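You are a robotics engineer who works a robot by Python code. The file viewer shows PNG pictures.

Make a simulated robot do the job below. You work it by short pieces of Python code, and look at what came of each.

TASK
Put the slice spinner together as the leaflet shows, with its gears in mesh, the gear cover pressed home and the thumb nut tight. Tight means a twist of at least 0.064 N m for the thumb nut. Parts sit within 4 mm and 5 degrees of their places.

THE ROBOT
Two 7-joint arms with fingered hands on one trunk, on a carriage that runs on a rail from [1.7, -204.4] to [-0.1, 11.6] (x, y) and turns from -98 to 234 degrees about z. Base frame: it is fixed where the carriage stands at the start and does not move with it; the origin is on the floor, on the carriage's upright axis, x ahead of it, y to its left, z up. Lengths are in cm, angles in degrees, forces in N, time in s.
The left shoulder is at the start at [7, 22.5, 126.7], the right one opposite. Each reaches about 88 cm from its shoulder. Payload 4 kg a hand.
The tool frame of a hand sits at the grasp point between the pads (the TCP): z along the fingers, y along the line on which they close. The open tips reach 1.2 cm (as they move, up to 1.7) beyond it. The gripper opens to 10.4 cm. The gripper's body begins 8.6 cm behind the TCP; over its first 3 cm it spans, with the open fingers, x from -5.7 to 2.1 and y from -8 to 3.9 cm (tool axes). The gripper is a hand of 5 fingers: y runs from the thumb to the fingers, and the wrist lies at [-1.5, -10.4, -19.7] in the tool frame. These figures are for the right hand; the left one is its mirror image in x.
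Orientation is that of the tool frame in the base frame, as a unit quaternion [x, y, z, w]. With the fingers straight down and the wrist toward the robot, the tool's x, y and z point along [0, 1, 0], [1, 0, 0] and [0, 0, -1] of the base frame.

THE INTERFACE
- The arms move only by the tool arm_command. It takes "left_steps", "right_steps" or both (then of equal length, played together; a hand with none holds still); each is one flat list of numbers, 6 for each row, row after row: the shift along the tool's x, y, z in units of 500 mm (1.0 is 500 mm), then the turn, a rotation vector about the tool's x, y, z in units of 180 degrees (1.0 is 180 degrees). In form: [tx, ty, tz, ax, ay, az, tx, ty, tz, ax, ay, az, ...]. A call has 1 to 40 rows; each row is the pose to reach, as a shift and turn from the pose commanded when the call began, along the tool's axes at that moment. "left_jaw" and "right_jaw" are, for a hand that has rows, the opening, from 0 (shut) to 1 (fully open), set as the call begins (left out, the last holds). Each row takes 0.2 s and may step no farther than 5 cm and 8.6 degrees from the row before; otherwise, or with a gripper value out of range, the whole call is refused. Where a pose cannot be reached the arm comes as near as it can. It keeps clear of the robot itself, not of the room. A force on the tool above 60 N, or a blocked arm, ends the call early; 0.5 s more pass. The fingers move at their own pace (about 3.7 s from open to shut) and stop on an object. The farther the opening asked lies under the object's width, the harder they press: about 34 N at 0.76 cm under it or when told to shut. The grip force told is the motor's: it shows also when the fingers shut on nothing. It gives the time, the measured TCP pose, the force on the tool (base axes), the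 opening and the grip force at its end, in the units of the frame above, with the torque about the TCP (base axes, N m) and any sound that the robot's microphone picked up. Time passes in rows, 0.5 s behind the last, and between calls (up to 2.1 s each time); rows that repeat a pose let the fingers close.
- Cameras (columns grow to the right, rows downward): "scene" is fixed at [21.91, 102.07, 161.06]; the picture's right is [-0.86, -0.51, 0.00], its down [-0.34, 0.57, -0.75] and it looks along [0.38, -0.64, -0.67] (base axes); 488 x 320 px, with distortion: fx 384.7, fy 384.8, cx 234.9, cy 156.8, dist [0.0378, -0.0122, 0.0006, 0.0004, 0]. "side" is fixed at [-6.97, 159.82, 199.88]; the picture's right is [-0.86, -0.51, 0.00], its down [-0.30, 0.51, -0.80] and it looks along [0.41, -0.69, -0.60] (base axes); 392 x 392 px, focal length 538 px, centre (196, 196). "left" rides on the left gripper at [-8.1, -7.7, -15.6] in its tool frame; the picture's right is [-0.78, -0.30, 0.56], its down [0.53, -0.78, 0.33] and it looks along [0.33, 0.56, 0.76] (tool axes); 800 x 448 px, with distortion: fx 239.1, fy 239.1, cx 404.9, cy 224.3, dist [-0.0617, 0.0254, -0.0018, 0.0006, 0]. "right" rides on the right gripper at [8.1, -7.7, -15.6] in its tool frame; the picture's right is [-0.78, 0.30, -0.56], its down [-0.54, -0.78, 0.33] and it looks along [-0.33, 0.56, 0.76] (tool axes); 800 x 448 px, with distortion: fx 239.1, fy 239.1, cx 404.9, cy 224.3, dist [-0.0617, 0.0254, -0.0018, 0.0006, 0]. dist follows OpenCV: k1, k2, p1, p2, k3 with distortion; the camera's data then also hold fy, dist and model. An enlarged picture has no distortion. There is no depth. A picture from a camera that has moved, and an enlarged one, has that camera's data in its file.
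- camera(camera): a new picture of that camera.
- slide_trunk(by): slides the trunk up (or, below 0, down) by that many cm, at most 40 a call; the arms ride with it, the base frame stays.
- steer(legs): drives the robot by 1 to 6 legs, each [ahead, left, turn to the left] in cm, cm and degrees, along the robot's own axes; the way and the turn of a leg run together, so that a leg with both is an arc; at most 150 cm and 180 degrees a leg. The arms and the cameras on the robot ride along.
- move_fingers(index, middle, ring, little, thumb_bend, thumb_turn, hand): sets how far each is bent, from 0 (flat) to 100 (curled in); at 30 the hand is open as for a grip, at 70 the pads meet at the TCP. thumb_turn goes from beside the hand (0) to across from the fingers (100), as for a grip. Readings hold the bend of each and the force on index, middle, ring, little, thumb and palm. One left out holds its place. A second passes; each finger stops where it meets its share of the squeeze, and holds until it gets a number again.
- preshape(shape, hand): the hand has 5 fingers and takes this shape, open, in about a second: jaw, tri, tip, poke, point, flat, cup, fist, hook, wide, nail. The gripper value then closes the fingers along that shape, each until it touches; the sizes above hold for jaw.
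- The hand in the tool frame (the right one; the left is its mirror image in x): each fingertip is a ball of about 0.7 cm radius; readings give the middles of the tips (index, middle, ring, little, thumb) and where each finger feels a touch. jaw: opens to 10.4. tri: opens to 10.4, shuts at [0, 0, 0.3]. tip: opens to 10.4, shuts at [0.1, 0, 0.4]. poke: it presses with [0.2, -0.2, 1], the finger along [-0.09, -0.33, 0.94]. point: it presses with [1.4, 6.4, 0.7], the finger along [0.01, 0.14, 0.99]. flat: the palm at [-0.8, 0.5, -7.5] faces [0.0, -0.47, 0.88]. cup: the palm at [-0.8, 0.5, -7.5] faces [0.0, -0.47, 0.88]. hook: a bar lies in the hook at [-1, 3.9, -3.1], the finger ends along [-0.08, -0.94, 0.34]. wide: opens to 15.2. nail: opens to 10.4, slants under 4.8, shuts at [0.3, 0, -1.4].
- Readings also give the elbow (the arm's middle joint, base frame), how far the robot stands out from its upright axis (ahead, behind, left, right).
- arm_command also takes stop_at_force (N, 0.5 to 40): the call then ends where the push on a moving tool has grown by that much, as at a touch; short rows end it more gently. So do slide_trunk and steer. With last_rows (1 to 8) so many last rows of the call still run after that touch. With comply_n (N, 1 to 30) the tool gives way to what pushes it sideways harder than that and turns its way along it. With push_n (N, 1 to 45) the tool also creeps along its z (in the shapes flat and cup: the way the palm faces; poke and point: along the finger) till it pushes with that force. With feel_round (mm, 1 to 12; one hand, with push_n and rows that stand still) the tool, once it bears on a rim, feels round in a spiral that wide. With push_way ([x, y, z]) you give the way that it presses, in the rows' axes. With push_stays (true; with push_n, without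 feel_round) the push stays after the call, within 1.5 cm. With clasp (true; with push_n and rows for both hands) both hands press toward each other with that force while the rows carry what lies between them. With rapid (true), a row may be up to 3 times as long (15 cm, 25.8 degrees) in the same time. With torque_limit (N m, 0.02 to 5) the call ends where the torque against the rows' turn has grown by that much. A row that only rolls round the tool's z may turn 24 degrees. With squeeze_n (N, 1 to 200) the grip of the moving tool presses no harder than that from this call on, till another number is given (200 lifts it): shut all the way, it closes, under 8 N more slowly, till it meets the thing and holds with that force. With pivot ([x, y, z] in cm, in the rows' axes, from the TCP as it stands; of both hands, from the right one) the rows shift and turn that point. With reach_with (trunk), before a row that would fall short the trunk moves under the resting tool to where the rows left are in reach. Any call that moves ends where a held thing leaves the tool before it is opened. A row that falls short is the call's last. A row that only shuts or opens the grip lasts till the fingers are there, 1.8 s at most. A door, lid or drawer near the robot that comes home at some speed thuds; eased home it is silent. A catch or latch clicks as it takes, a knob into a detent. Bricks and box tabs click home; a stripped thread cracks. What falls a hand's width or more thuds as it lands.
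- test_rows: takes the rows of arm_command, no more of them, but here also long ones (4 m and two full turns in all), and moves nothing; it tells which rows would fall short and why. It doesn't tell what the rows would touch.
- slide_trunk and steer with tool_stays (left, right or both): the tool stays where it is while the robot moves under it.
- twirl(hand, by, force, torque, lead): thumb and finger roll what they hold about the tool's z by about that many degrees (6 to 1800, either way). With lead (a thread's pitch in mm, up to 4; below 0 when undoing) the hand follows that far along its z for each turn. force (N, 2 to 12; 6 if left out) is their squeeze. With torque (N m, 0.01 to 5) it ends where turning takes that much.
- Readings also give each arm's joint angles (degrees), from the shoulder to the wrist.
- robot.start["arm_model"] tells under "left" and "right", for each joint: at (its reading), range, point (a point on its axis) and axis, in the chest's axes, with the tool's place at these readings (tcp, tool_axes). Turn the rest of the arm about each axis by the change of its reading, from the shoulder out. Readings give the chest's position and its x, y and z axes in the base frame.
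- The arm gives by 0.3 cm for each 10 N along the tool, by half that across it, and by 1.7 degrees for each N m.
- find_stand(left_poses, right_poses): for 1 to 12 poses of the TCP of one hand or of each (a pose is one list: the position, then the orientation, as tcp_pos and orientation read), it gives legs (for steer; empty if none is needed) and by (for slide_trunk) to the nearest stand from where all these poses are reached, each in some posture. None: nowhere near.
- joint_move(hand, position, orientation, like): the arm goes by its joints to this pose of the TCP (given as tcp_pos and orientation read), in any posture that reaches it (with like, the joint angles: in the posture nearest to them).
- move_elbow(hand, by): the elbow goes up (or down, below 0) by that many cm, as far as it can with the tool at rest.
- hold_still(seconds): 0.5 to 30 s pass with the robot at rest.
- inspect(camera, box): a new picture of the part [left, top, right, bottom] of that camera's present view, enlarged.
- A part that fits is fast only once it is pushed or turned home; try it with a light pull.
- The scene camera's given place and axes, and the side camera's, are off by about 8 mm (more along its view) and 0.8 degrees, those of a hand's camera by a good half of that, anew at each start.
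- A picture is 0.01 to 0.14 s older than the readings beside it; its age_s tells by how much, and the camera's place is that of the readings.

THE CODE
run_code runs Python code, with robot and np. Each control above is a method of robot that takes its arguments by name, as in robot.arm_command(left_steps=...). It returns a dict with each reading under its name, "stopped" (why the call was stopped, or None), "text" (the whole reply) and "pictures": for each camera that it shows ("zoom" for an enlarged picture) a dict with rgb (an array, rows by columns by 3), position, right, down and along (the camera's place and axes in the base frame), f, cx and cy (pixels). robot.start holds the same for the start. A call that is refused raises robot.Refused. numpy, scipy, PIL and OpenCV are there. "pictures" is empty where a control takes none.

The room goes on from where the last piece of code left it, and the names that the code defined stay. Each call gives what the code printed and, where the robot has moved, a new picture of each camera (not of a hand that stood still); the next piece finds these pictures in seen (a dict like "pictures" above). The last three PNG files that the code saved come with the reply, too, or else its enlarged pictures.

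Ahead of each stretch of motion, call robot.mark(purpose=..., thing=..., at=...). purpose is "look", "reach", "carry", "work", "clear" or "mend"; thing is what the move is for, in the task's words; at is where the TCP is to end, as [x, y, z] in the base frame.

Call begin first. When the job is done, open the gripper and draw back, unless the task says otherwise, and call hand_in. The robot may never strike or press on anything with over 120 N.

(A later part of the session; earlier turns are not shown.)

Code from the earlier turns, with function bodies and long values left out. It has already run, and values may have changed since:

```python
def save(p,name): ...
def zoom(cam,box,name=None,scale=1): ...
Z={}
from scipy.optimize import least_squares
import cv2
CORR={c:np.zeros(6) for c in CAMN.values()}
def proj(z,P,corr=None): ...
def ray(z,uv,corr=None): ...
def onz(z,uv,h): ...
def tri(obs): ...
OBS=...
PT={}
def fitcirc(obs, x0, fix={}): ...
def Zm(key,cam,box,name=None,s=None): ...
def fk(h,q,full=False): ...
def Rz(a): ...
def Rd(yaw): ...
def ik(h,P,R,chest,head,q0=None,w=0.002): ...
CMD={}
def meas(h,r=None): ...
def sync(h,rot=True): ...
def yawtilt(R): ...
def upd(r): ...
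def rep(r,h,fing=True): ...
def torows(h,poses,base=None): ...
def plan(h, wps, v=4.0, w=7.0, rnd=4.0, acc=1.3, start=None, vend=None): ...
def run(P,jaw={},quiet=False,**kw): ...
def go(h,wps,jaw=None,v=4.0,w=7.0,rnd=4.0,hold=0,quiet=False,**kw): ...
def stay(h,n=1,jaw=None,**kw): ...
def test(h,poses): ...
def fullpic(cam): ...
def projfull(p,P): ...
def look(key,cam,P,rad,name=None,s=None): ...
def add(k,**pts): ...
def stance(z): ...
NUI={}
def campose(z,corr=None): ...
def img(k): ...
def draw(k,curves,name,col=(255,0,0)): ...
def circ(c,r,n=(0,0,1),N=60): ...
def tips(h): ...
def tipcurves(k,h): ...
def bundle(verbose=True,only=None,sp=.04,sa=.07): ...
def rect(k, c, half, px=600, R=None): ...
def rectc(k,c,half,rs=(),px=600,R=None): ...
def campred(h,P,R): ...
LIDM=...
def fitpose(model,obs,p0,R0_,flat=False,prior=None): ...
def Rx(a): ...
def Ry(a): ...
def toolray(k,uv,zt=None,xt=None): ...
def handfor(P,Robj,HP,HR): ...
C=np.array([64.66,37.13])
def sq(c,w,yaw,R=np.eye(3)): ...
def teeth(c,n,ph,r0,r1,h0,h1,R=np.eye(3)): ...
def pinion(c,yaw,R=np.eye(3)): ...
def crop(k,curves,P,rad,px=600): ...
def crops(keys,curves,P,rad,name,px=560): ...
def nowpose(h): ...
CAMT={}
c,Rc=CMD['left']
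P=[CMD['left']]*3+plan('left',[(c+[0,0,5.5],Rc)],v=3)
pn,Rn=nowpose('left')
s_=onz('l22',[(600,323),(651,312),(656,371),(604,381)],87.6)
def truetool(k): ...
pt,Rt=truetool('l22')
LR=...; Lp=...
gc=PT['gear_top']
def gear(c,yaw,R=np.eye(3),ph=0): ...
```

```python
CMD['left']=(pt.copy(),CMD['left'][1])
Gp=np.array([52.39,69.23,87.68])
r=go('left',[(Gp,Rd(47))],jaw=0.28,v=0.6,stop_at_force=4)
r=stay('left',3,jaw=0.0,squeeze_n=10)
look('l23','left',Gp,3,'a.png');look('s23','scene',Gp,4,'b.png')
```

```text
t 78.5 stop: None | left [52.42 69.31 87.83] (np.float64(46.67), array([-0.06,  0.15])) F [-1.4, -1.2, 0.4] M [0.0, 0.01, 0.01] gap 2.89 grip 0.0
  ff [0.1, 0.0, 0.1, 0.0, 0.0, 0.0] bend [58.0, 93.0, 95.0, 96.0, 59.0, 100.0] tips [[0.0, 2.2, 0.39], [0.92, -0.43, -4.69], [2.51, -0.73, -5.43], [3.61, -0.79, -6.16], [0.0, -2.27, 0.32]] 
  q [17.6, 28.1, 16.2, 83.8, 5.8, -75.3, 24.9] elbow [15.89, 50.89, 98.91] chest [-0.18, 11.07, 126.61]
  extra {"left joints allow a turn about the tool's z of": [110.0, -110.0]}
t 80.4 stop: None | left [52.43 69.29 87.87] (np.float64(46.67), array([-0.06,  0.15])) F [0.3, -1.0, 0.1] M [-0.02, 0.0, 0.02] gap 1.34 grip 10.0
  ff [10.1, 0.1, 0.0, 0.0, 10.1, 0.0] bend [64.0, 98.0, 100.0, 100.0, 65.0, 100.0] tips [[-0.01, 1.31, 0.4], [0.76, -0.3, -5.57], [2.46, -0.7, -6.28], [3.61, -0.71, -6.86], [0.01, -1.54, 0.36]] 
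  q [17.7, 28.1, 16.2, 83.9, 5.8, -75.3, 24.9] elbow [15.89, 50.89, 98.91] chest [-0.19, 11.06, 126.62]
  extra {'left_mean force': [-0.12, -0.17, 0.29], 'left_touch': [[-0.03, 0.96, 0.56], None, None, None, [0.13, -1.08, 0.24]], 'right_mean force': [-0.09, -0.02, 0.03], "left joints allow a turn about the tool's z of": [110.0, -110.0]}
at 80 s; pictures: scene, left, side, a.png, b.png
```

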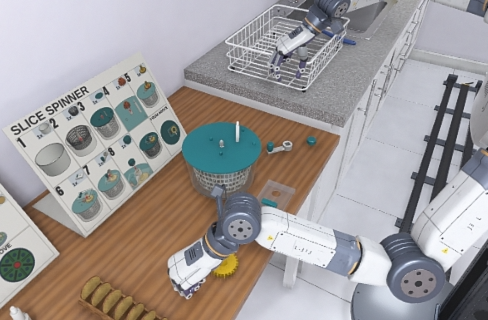

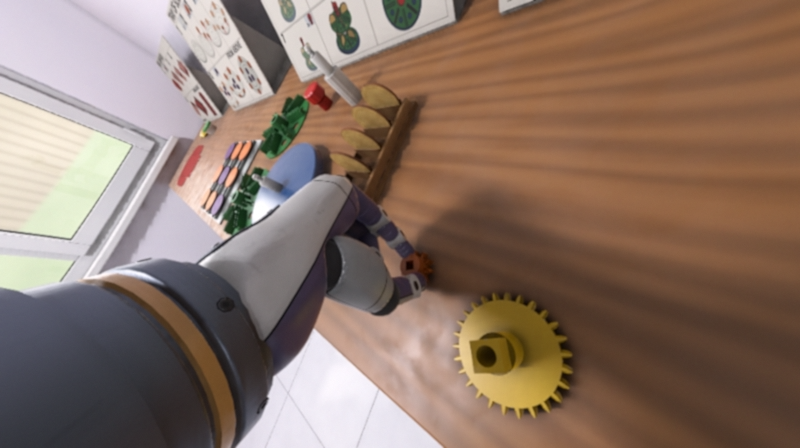

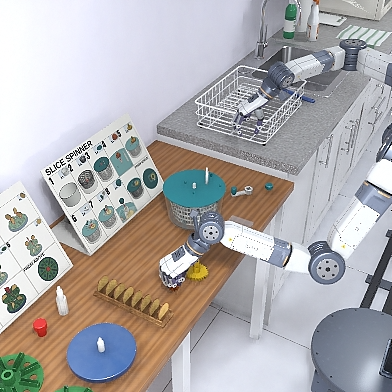

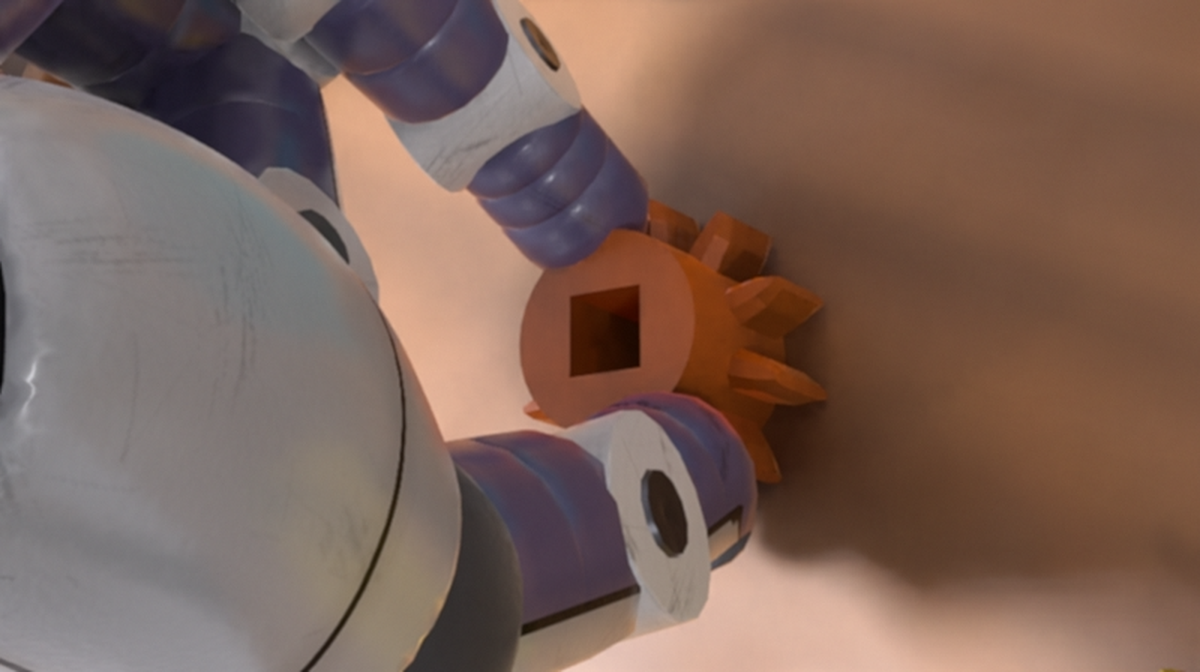

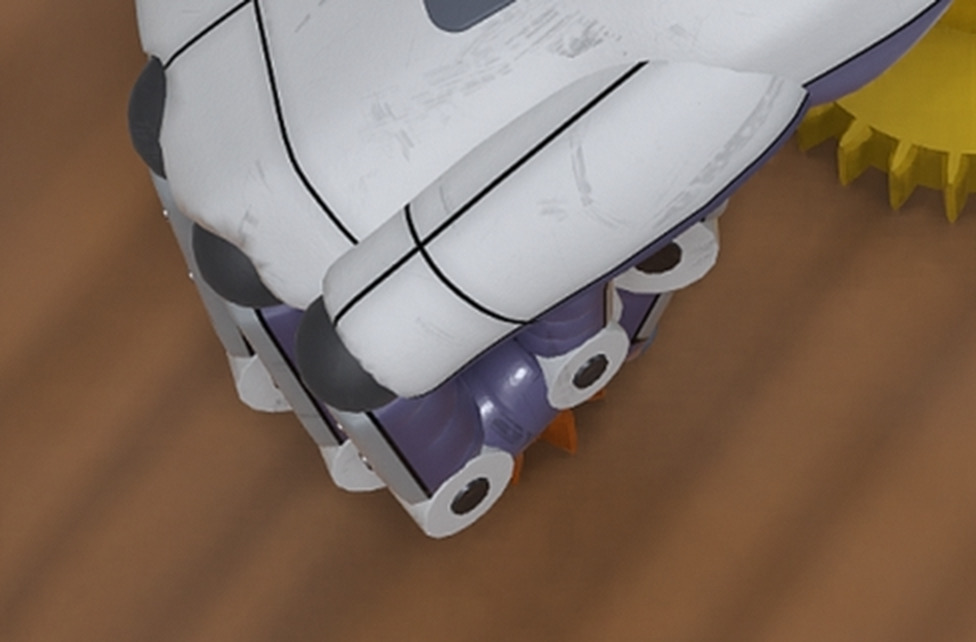

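```python
PINM={'pp':(.38,.38,0),'pm':(.38,-.38,0),'mm':(-.38,-.38,0),'mp':(-.38,.38,0)}
for i in range(10):
    d=Rz(36*i)[:,0]*1.5;PINM['b%d'%i]=(d[0],d[1],-1.7);PINM['t%d'%i]=(d[0],d[1],-.8)
a,b=fitpose(PINM,{'l22':{'pp':(600,323),'pm':(651,312),'mm':(656,371),'mp':(604,381),'b8':(780,321),'b7':(788,386),'b6':(756,447),'b9':(738,273)}},PT['pinion_top'],Rz(29))
pp,pR=fitpose(PINM,{'l23':{'pp':(570,294),'pm':(639,285),'mm':(640,366),'mp':(570,377),'b8':(823,302),'b7':(827,400),'b6':(779,481),'b9':(771,238)}},PT['pinion_top'],Rz(29))
pt,Rt=truetool('l23');print(pt,Rt.T@(pp-pt),Rt.T@pR[:,2])
crops(['l23'],pinion(pp,0,pR),pp-[0,0,.8],2.4,'a.png',px=800)
```

```text
pos [52.39 69.51 87.13] yaw 28.96 normal lean [0.34 0.86] res [ 1.2  0.4 -0.2  0.8 -0.7 -0.6  0.9 -0.9 -0.5 -2.6 -0.9  0.5  0.2  2.4  0.1 -0.1]
pos [52.37 69.41 87.39] yaw 26.17 normal lean [ 0.98 -0.21] res [ 0.8  2.2  0.3 -0.1 -0.4 -0.4  0.  -1.4  0.1  0.7 -0.1 -2.  -0.6  2.3 -0.  -1.3]
[52.32 69.33 87.75] [0.02 0.09 0.36] [-0.01  0.01 -1.  ]
at 80 s; pictures: a.png
```

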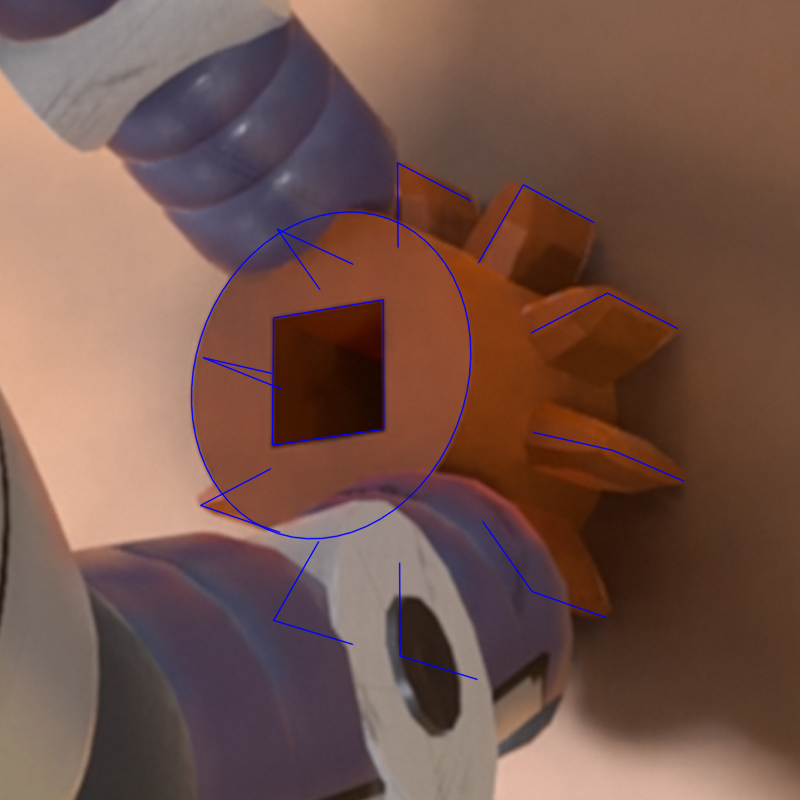

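```python
robot.mark(purpose='carry',thing='small gear',at=[64.67,37.1,99.2])
H=np.array([64.69,37.11,101.6])
r=go('left',[([52.6,68.7,98],Rd(42)),([64.2,38.5,104.5],Rd(15)),(H,Rd(13.3))],v=3.5,rnd=6)
look('l24','left',H+[0,0,-1.8],3.2,'a.png');look('s24','scene',H+[0,0,-1.8],3,'b.png');look('r24','right',H+[0,0,-1.8],3,'c.png')
```

```text
t 84.0 stop: None | left [ 64.62  37.2  101.59] (np.float64(13.32), array([-0.07, -0.09])) F [0.4, 0.0, 0.0] M [0.04, 0.02, -0.01] gap 1.33 grip 10.3
  ff [10.1, 0.0, 0.0, 0.0, 10.0, 0.0] bend [64.0, 100.0, 100.0, 100.0, 65.0, 100.0] tips [[-0.01, 1.31, 0.4], [0.77, -0.28, -5.79], [2.54, -0.5, -6.5], [3.71, -0.6, -7.06], [0.01, -1.54, 0.36]] 
  q [40.8, 11.7, -12.4, 91.8, 6.3, -94.8, 20.5] elbow [28.77, 41.2, 103.08] chest [-0.19, 11.08, 126.62]
  extra {'left_touch': [[-0.13, 0.92, 0.43], None, None, None, [0.06, -0.98, 0.24]], "left joints allow a turn about the tool's z of": [120.0, -120.0]}
at 84 s; pictures: scene, left, side, a.png, b.png, c.png
```

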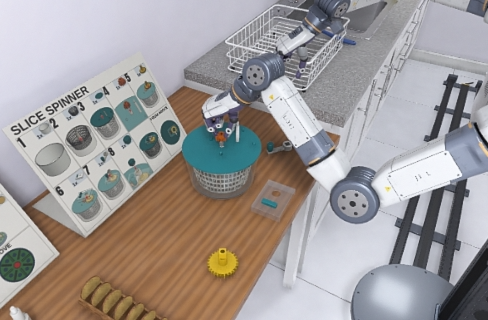

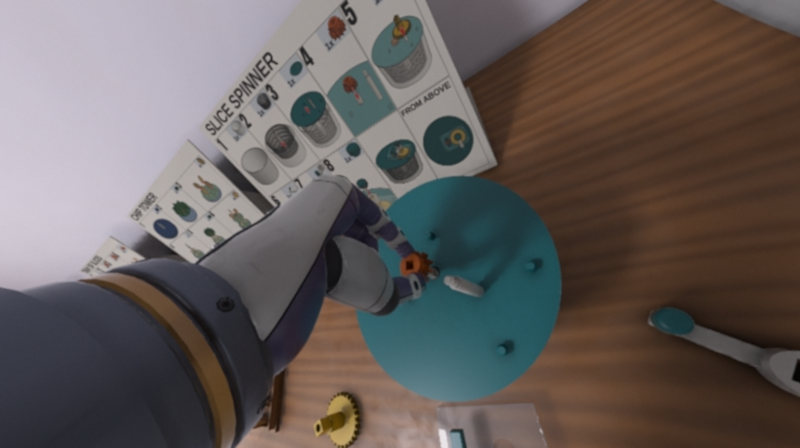

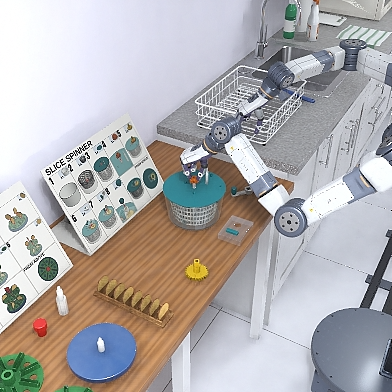

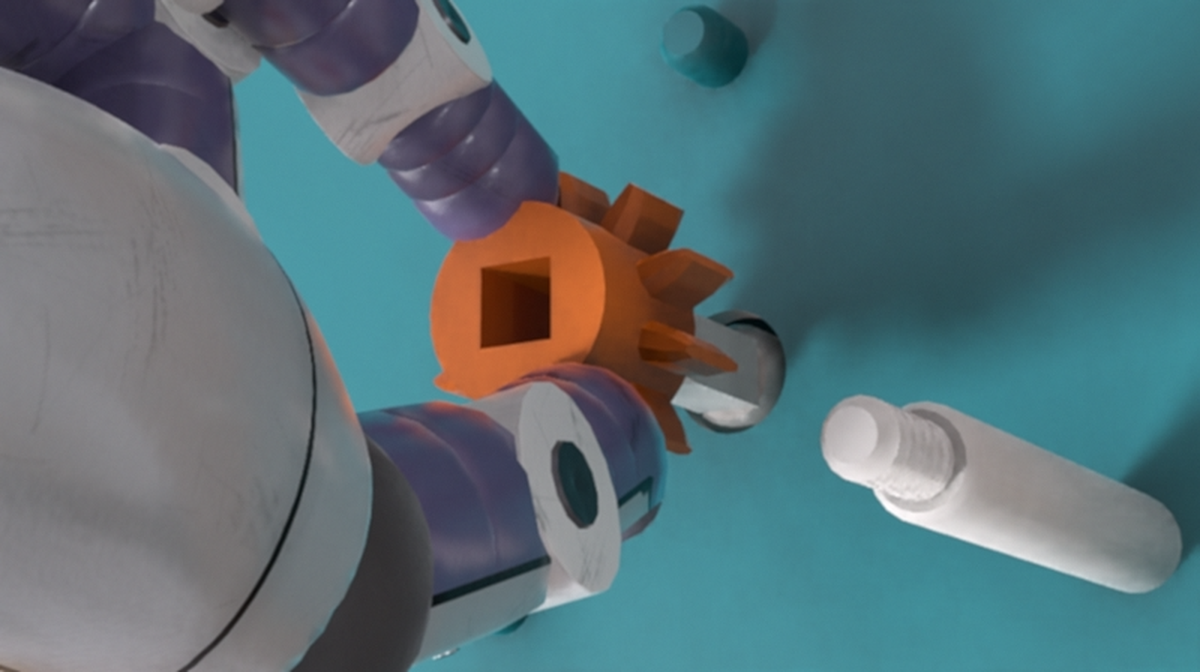

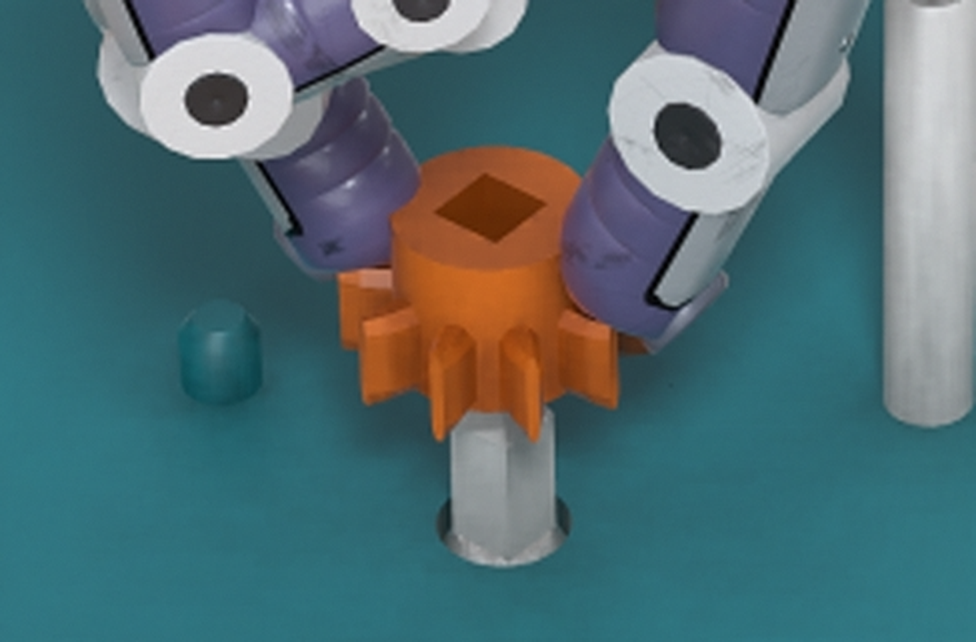

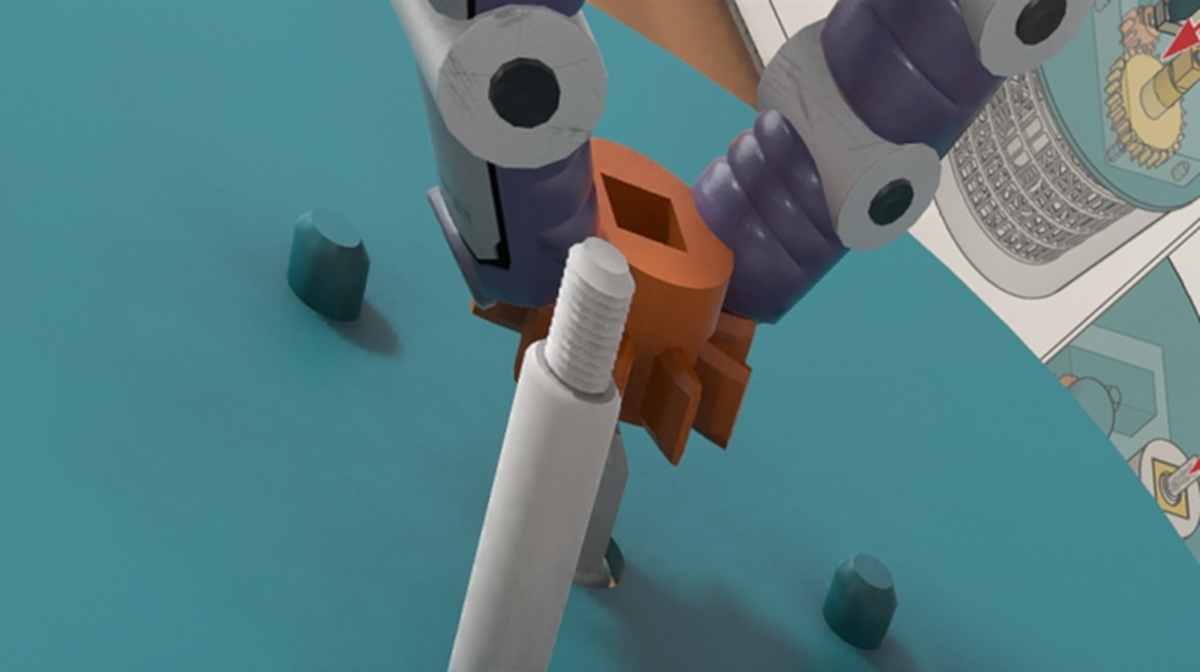

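```python
def register(obs,sp=0.1,sa=0.1):
    ks=list(obs);st=stance(Z[ks[0]])
    def res(x):
        NUI[st]=x;o=[x/np.array([sp]*3+[sa]*3)]
        for k in ks:
            z=Z[k]
            for n,uv in obs[k].items():
                P=PT[n] if isinstance(n,str) else np.array(n)
                o.append((proj(k,P)-uv)/np.hypot(1,z['f']*z['s']*0.012/np.linalg.norm(P-z['position'])))
        return np.concatenate(o)
    r=least_squares(res,np.zeros(6));NUI[st]=r.x;print('reg',ks,r.x,r.fun[6:])
PT['Lh']=Lp.copy()
register({'l24':{'Lpt':(848,434),'Ld':(684,32),'Lh':(732,371)}})
register({'r24':{'Lpt':(606,256),'Lc':(337,228),'Ld':(874,571)}})
ob={'l24':{'pp':(481,268),'pm':(551,256),'mm':(551,338),'mp':(481,349),'b8':(734,275),'b7':(739,369),'b6':(691,451),'b9':(683,210)},
's24':{'mp':(496,243),'pm':(486,173),'mm':(547,204),'pp':(434,212),'b3':(440,442),'b4':(534,442),'b2':(365,404),'b5':(616,408)},
'r24':{'mp':(599,171),'pp':(669,198),'pm':(687,251),'mm':(617,227),'b8':(677,465),'b9':(726,450)}}
pp,pR=fitpose(PINM,ob,H,Rz(-7.5));print('bottom',pp-1.7*pR[:,2])
def shaft(c,yaw):
    c=np.array(c,float);a,b,d=sq(c,.44,yaw),sq(c-[0,0,.37],.7,yaw),sq(c-[0,0,1.85],.7,yaw)
    return [a,b,d]+[[a[i],b[i],d[i]] for i in range(4)]
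SH=np.array([64.67,37.13,99.02])
crops(['l24','s24','r24'],pinion(pp,0,pR)+shaft(SH,-7.5),H-[0,0,2.3],2.4,'a.png',px=640)
```

```text
reg ['l24'] [-0.1   0.01  0.03 -0.04 -0.17  0.01] [ 1.34 -0.4  -0.31  0.67 -1.41 -0.19]
reg ['r24'] [-0.    0.03 -0.    0.03 -0.13 -0.06] [ 1.19  0.1  -0.84 -0.05 -0.53 -0.02]
pos [ 64.61  37.26 101.38] yaw -7.02 normal lean [ 0.51 -0.68] res [ 0.1  0.8 -0.8  1.1 -0.1  0.5 -0.2 -0.2  1.2 -1.1  0.6  0.9  0.1  5.  -0.8 -2.4  1.3 -0.9 -0.5  1.1  1.  -0.5  0.7  0.4 -1.7  0.3  2.4  1.9 -2.4  1.4  2.4
  1.7  3.1 -0.9  2.8 -1.2  1.8  0.6  2.1 -1.2 -0.5  1.4  2.9 -1.2]
bottom [64.6  37.28 99.68]
at 84 s; pictures: a.png
```

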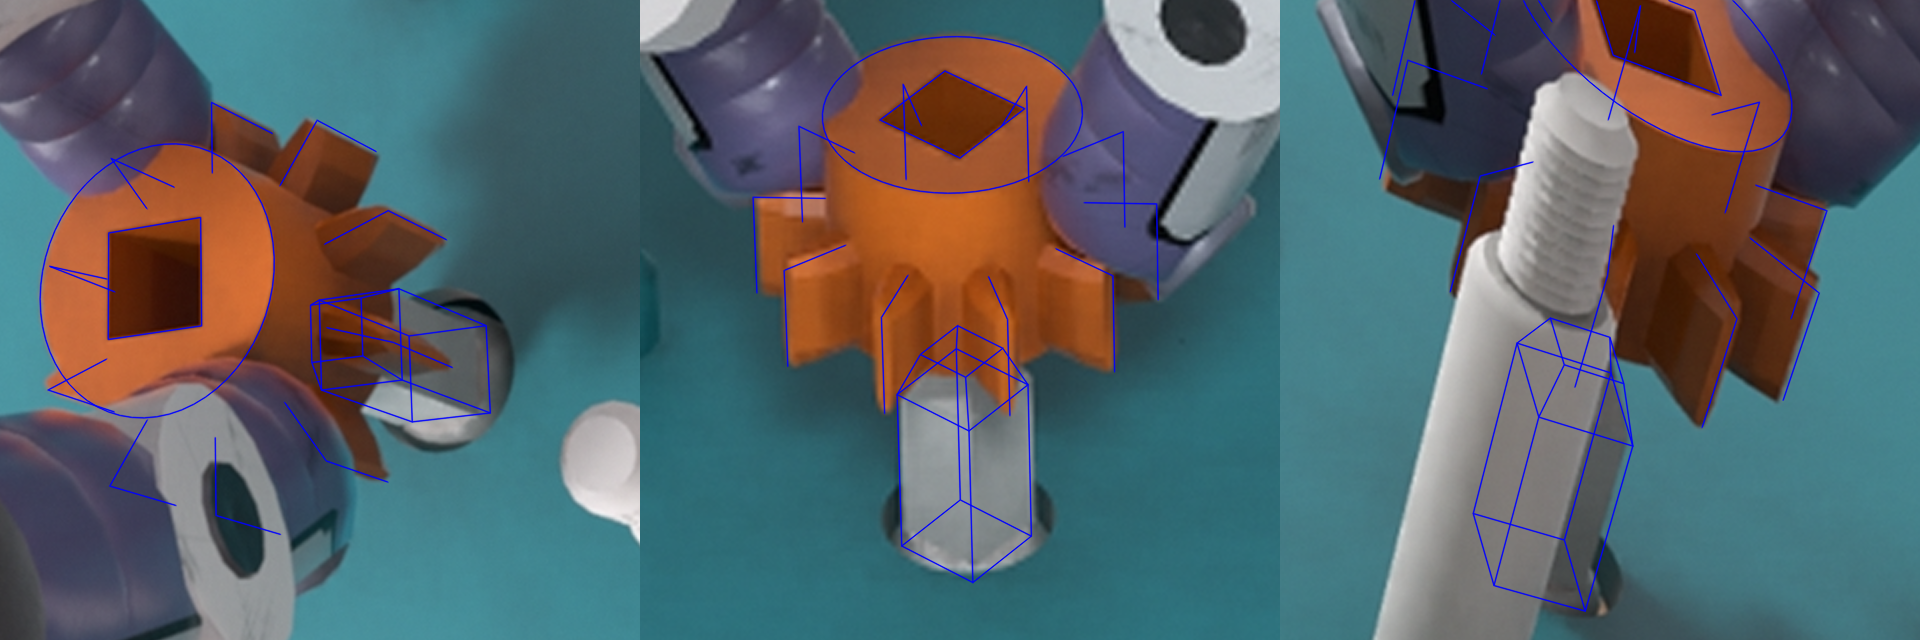

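```python
c=CMD['left'][0]+[0.05,-0.17,0]
P=[(c+[0,0,-d],Rd(12.9)) for d in (0.1,0.25,0.42,0.6,0.78,0.96,1.15,1.4,1.65,1.9,2.1,2.3,2.5,2.7)]
r=run({'left':P},stop_at_force=4)
H2=np.array([64.66,37.11,98.5])
look('l25','left',H2,3.2,'a.png');look('s25','scene',H2,3,'b.png');look('r25','right',H2,3,'c.png')
```

```text
t 87.0 stop: None | left [64.8  37.06 99.29] (np.float64(12.75), array([ 0.09, -0.07])) F [1.0, -0.5, 4.7] M [0.01, -0.01, -0.03] gap 1.41 grip 10.3
  ff [12.0, 0.0, 0.0, 0.0, 11.0, 0.0] bend [64.0, 100.0, 100.0, 100.0, 64.0, 100.0] tips [[-0.01, 1.31, 0.4], [0.77, -0.28, -5.79], [2.49, -0.34, -6.69], [3.71, -0.6, -7.06], [-0.08, -1.53, 0.3]] 
  q [38.5, 11.6, -12.7, 90.8, 6.0, -91.3, 20.5] elbow [27.97, 41.45, 101.87] chest [-0.17, 11.0, 126.73]
  extra {'left_touch': [[-0.08, 0.97, 0.51], None, None, None, [0.02, -0.98, 0.32]], "left joints allow a turn about the tool's z of": [120.0, -120.0]}
at 87 s; pictures: scene, left, side, a.png, b.png, c.png
```

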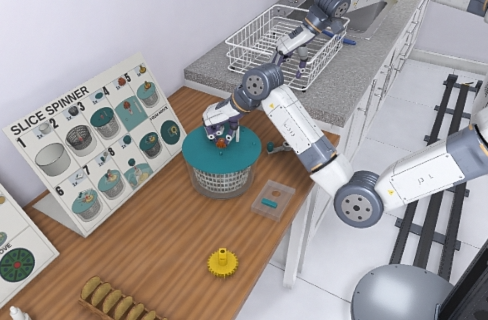

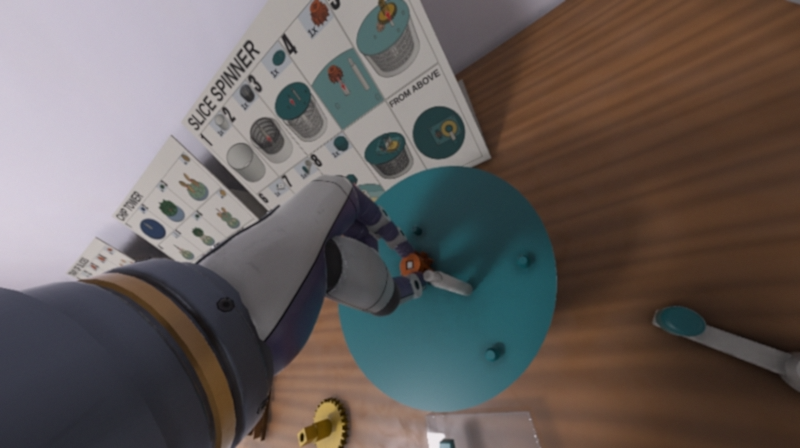

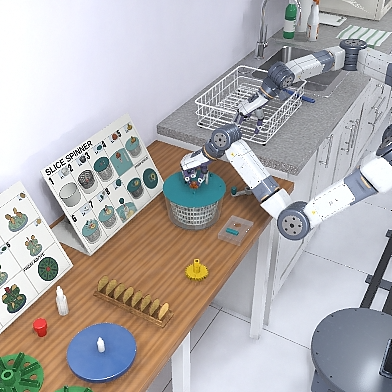

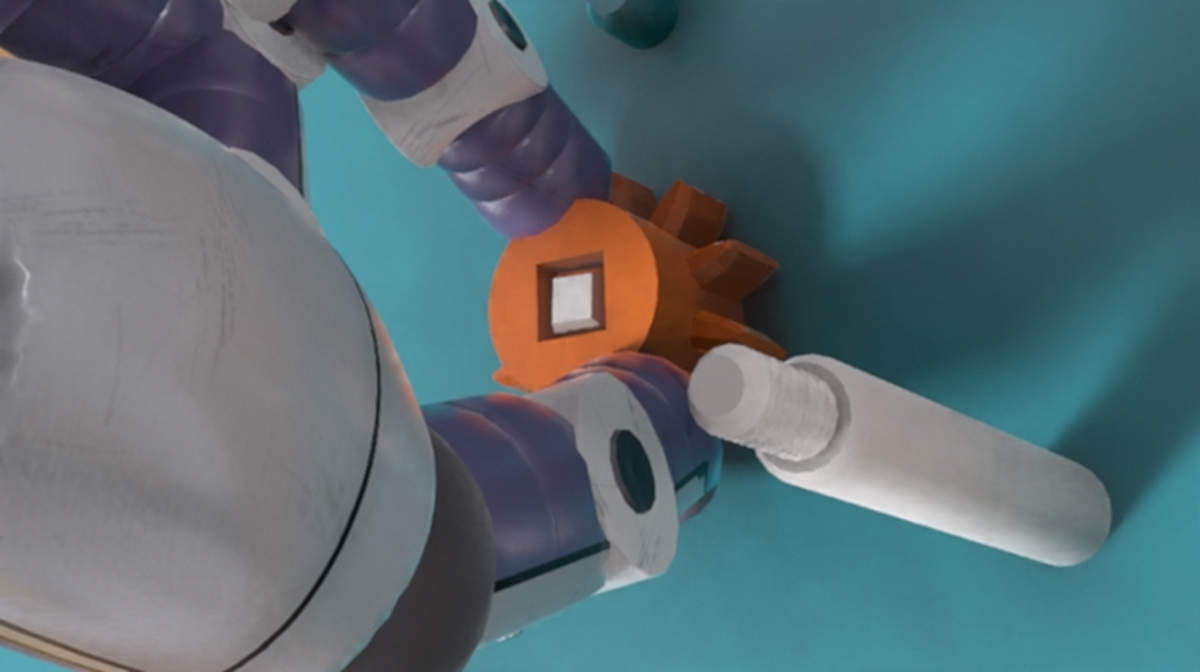

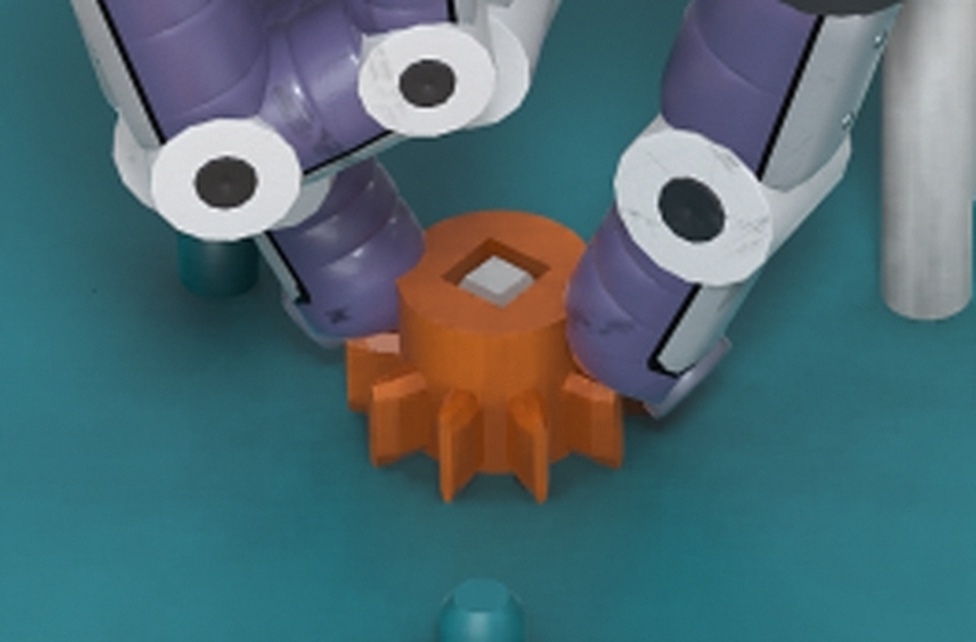

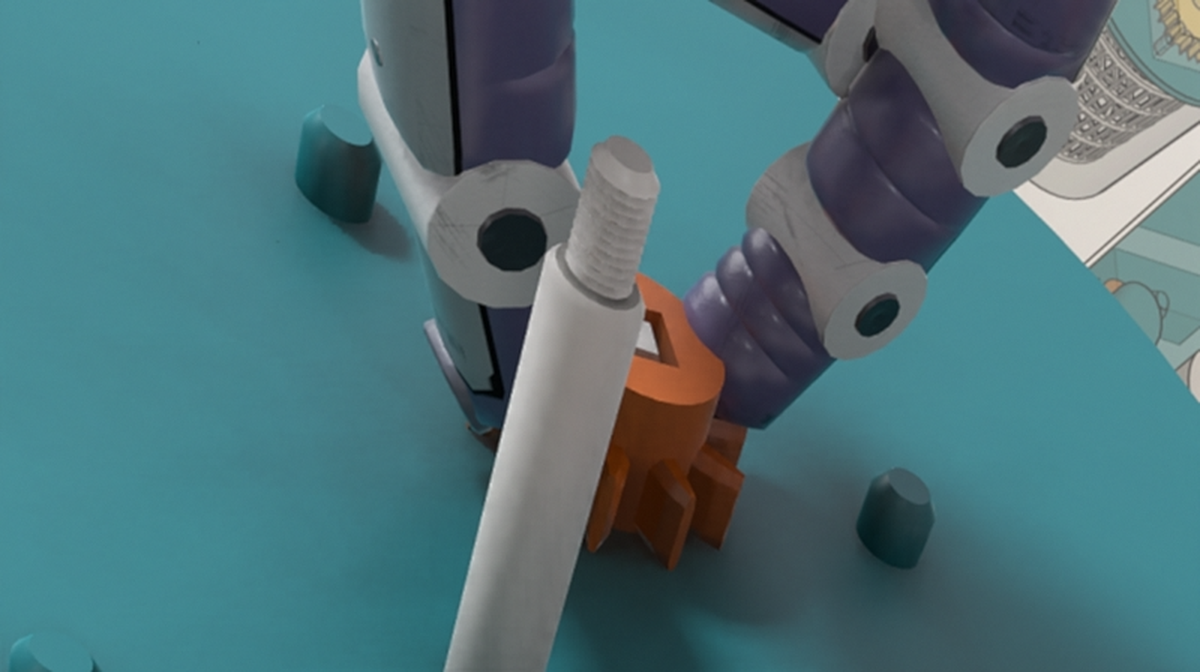

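```python
c,Rc=CMD['left']
robot.mark(purpose='clear',thing='small gear',at=list(c+[0,1.5,5]))
P=[(c+[0,0,0.15],Rc),(c+[0,0,0.25],Rc),(c+[0,0,0.3],Rc)];P+=plan('left',[(c+[0,0,2.5],Rc),(c+[0,2,5.5],Rc)],v=3,start=P[-1])
r=run({'left':P},{'left':0.3})
robot.mark(purpose='reach',thing='big gear',at=[49.84,60.75,90.55])
r=go('left',[([50.3,59.5,101],Rd(30)),([49.84,60.75,93.2],Rd(30.5))],v=4,rnd=5)
look('l26','left',[49.84,60.75,90],4.5,'a.png');look('s26','scene',H2,3,'b.png');look('r26','right',[62.3,33.8,99],7,'c.png')
```

```text
t 89.1 stop: None | left [ 64.78  39.08 104.46] (np.float64(12.91), array([-0.14, -0.18])) F [0.1, -0.2, -0.1] M [0.02, 0.0, 0.0] gap 3.18 grip 0.0
  ff [0.1, 0.1, 0.0, 0.1, 0.0, 0.0] bend [57.0, 93.0, 95.0, 96.0, 58.0, 100.0] tips [[0.01, 2.3, 0.37], [0.82, -0.4, -4.7], [2.45, -0.74, -5.6], [3.61, -0.89, -6.22], [0.05, -2.39, 0.31]] 
  q [43.7, 13.1, -10.6, 92.0, 8.5, -97.6, 18.1] elbow [29.77, 42.46, 104.16] chest [-0.22, 10.93, 126.65]
  extra {"left joints allow a turn about the tool's z of": [120.0, -120.0]}
t 91.9 stop: None | left [49.87 61.   93.42] (np.float64(30.25), array([-0.04,  0.16])) F [0.4, -0.5, 0.7] M [-0.02, 0.01, 0.04] gap 3.18 grip 0.1
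  ff [0.1, 0.0, 0.0, 0.0, 0.0, 0.0] bend [57.0, 93.0, 95.0, 96.0, 58.0, 100.0] tips [[0.01, 2.3, 0.37], [0.82, -0.4, -4.7], [2.45, -0.74, -5.6], [3.61, -0.89, -6.22], [0.05, -2.39, 0.31]] 
  q [11.4, 27.4, 16.5, 104.5, 15.2, -86.2, 15.8] elbow [12.7, 50.21, 97.97] chest [-0.15, 11.03, 126.87]
  extra {"left joints allow a turn about the tool's z of": [200.0, -190.0]}
at 92 s; pictures: scene, left, side, a.png, b.png, c.png
```

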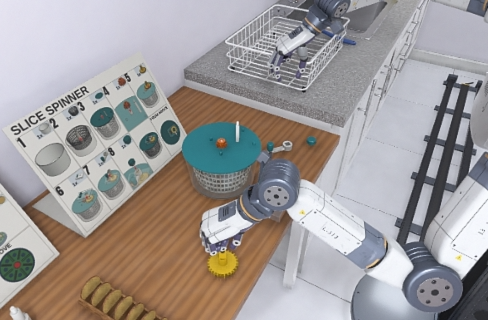

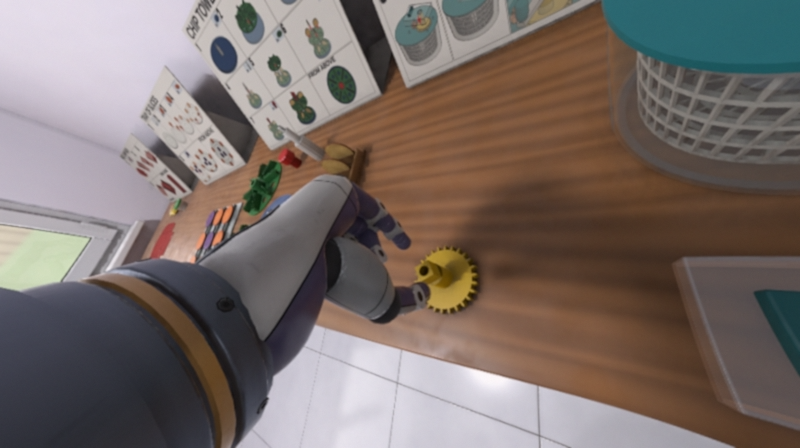

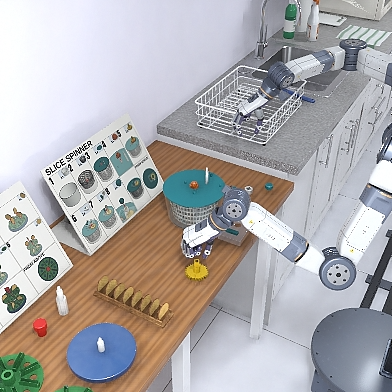

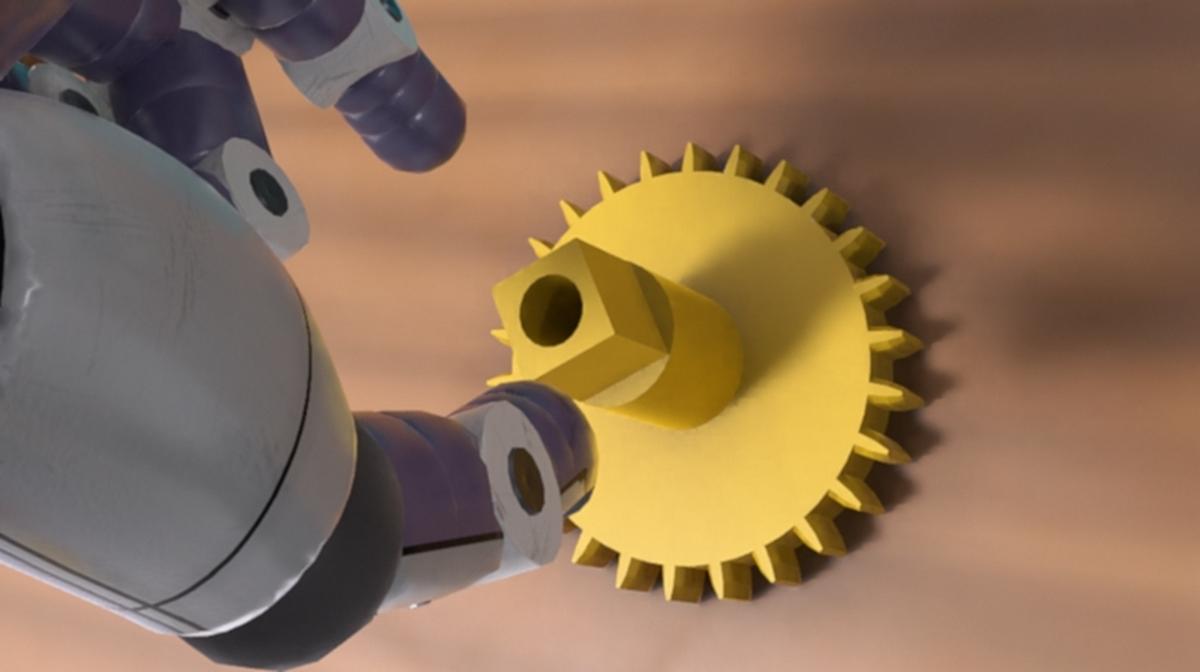

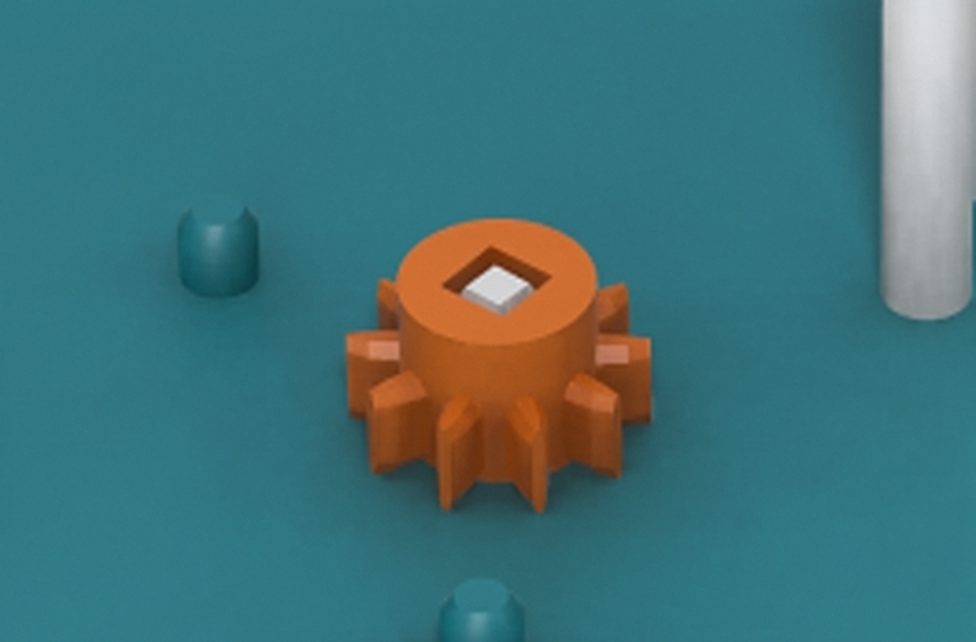

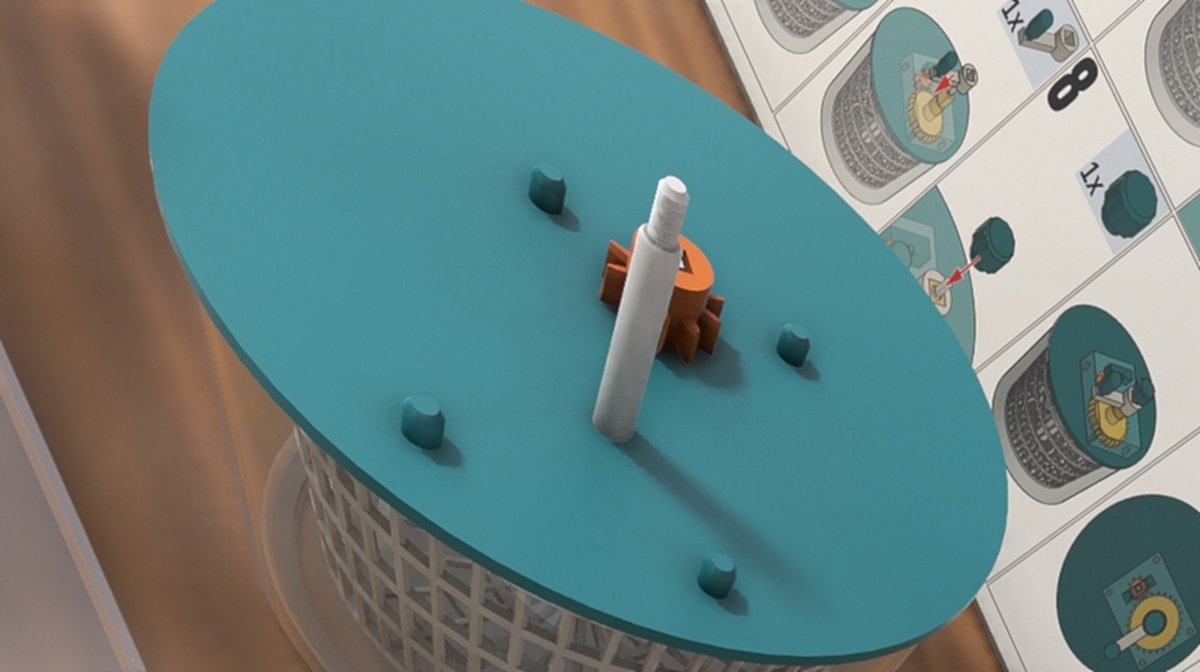

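```python
pp,pR=fitpose(PINM,{'s26':{'mp':(503,316),'pm':(492,246),'mm':(553,277),'pp':(442,285),'b3':(446,512),'b4':(541,514),'b2':(373,475),'b5':(620,478)}},np.array([64.66,37.11,99.06]),Rz(-7.5),flat=True)
GEARM={'c':(0,0,0),'pp':(.725,.725,0),'pm':(.725,-.725,0),'mm':(-.725,-.725,0),'mp':(-.725,.725,0)}
for n in ('pp','pm','mm','mp'): GEARM[n+'L']=GEARM[n][:2]+(-1.6,)
for i in range(26):
    d=Rz(360/26*i)[:,0]*3.5;GEARM['b%d'%i]=(d[0],d[1],-5.0);GEARM['t%d'%i]=(d[0],d[1],-4.05)
W=lambda n:tuple(gc+Rz(30.5)@GEARM[n])
register({'l26':{W('c'):(551,310),W('pp'):(492,288),W('pm'):(576,238),W('mm'):(615,333),W('mmL'):(669,352)}})
pt,Rt=truetool('l26');print(pt,yawtilt(Rt),CMD['left'][0])
CMD['left']=(pt.copy(),CMD['left'][1])
Gg=np.array([49.86,60.76,90.5])
r=go('left',[(Gg,Rd(30.5))],jaw=0.24,v=1.5)
r=stay('left',3,jaw=0.0,squeeze_n=14)
look('l27','left',Gg+[0,0,-2],4.5,'a.png')
```

```text
pos [64.69 37.11 99.06] yaw -6.96 normal lean [0. 0.] res [ 0.5  0.  -0.4  0.2  0.4 -0.6 -0.4  0.5 -0.9  0.1  0.9 -0.2 -2.7 -0.8  2.6  0.7]
reg ['l26'] [ 0.1  -0.03 -0.02  0.    0.04  0.01] [ 0.39 -0.29 -0.15 -0.22  0.41 -0.45 -0.01 -0.09 -0.47  1.02]
[49.83 60.86 93.41] (np.float64(30.25), array([ 0.04, -0.1 ])) [49.84 60.75 93.2 ]
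t 93.1 stop: None | left [49.83 60.96 90.4 ] (np.float64(30.25), array([-0.04,  0.16])) F [-0.1, -0.8, -0.7] M [0.0, -0.01, -0.02] gap 2.22 grip 0.0
  ff [0.0, 0.1, 0.0, 0.0, 0.0, 0.0] bend [60.0, 93.0, 95.0, 96.0, 62.0, 100.0] tips [[-0.1, 1.88, 0.49], [0.82, -0.4, -4.7], [2.45, -0.74, -5.6], [3.61, -0.89, -6.22], [0.0, -2.03, 0.26]] 
  q [9.2, 26.0, 16.1, 102.2, 14.1, -81.4, 15.7] elbow [11.6, 49.6, 97.14] chest [-0.14, 11.02, 126.86]
  extra {"left joints allow a turn about the tool's z of": [190.0, -190.0]}
t 94.8 stop: None | left [49.83 60.96 90.42] (np.float64(30.25), array([0.06, 0.1 ])) F [-0.3, 0.4, 1.4] M [0.0, -0.03, 0.02] gap 0.95 grip 14.1
  ff [13.6, 0.0, 0.0, 0.0, 13.1, 0.0] bend [66.0, 98.0, 100.0, 100.0, 66.0, 100.0] tips [[-0.13, 1.18, 0.43], [0.89, -0.33, -5.49], [2.44, -0.62, -6.47], [3.64, -0.58, -6.91], [-0.03, -1.32, 0.31]] 
  q [9.2, 26.0, 16.1, 102.2, 14.1, -81.4, 15.7] elbow [11.6, 49.6, 97.14] chest [-0.15, 11.02, 126.86]
  extra {'left_mean force': [-0.22, 0.13, 0.47], 'left_touch': [[-0.1, 0.67, 0.52], None, None, None, [0.02, -0.77, 0.3]], 'right_mean force': [0.11, 0.08, 0.02], "left joints allow a turn about the tool's z of": [190.0, -190.0]}
at 95 s; pictures: scene, left, side, a.png
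```

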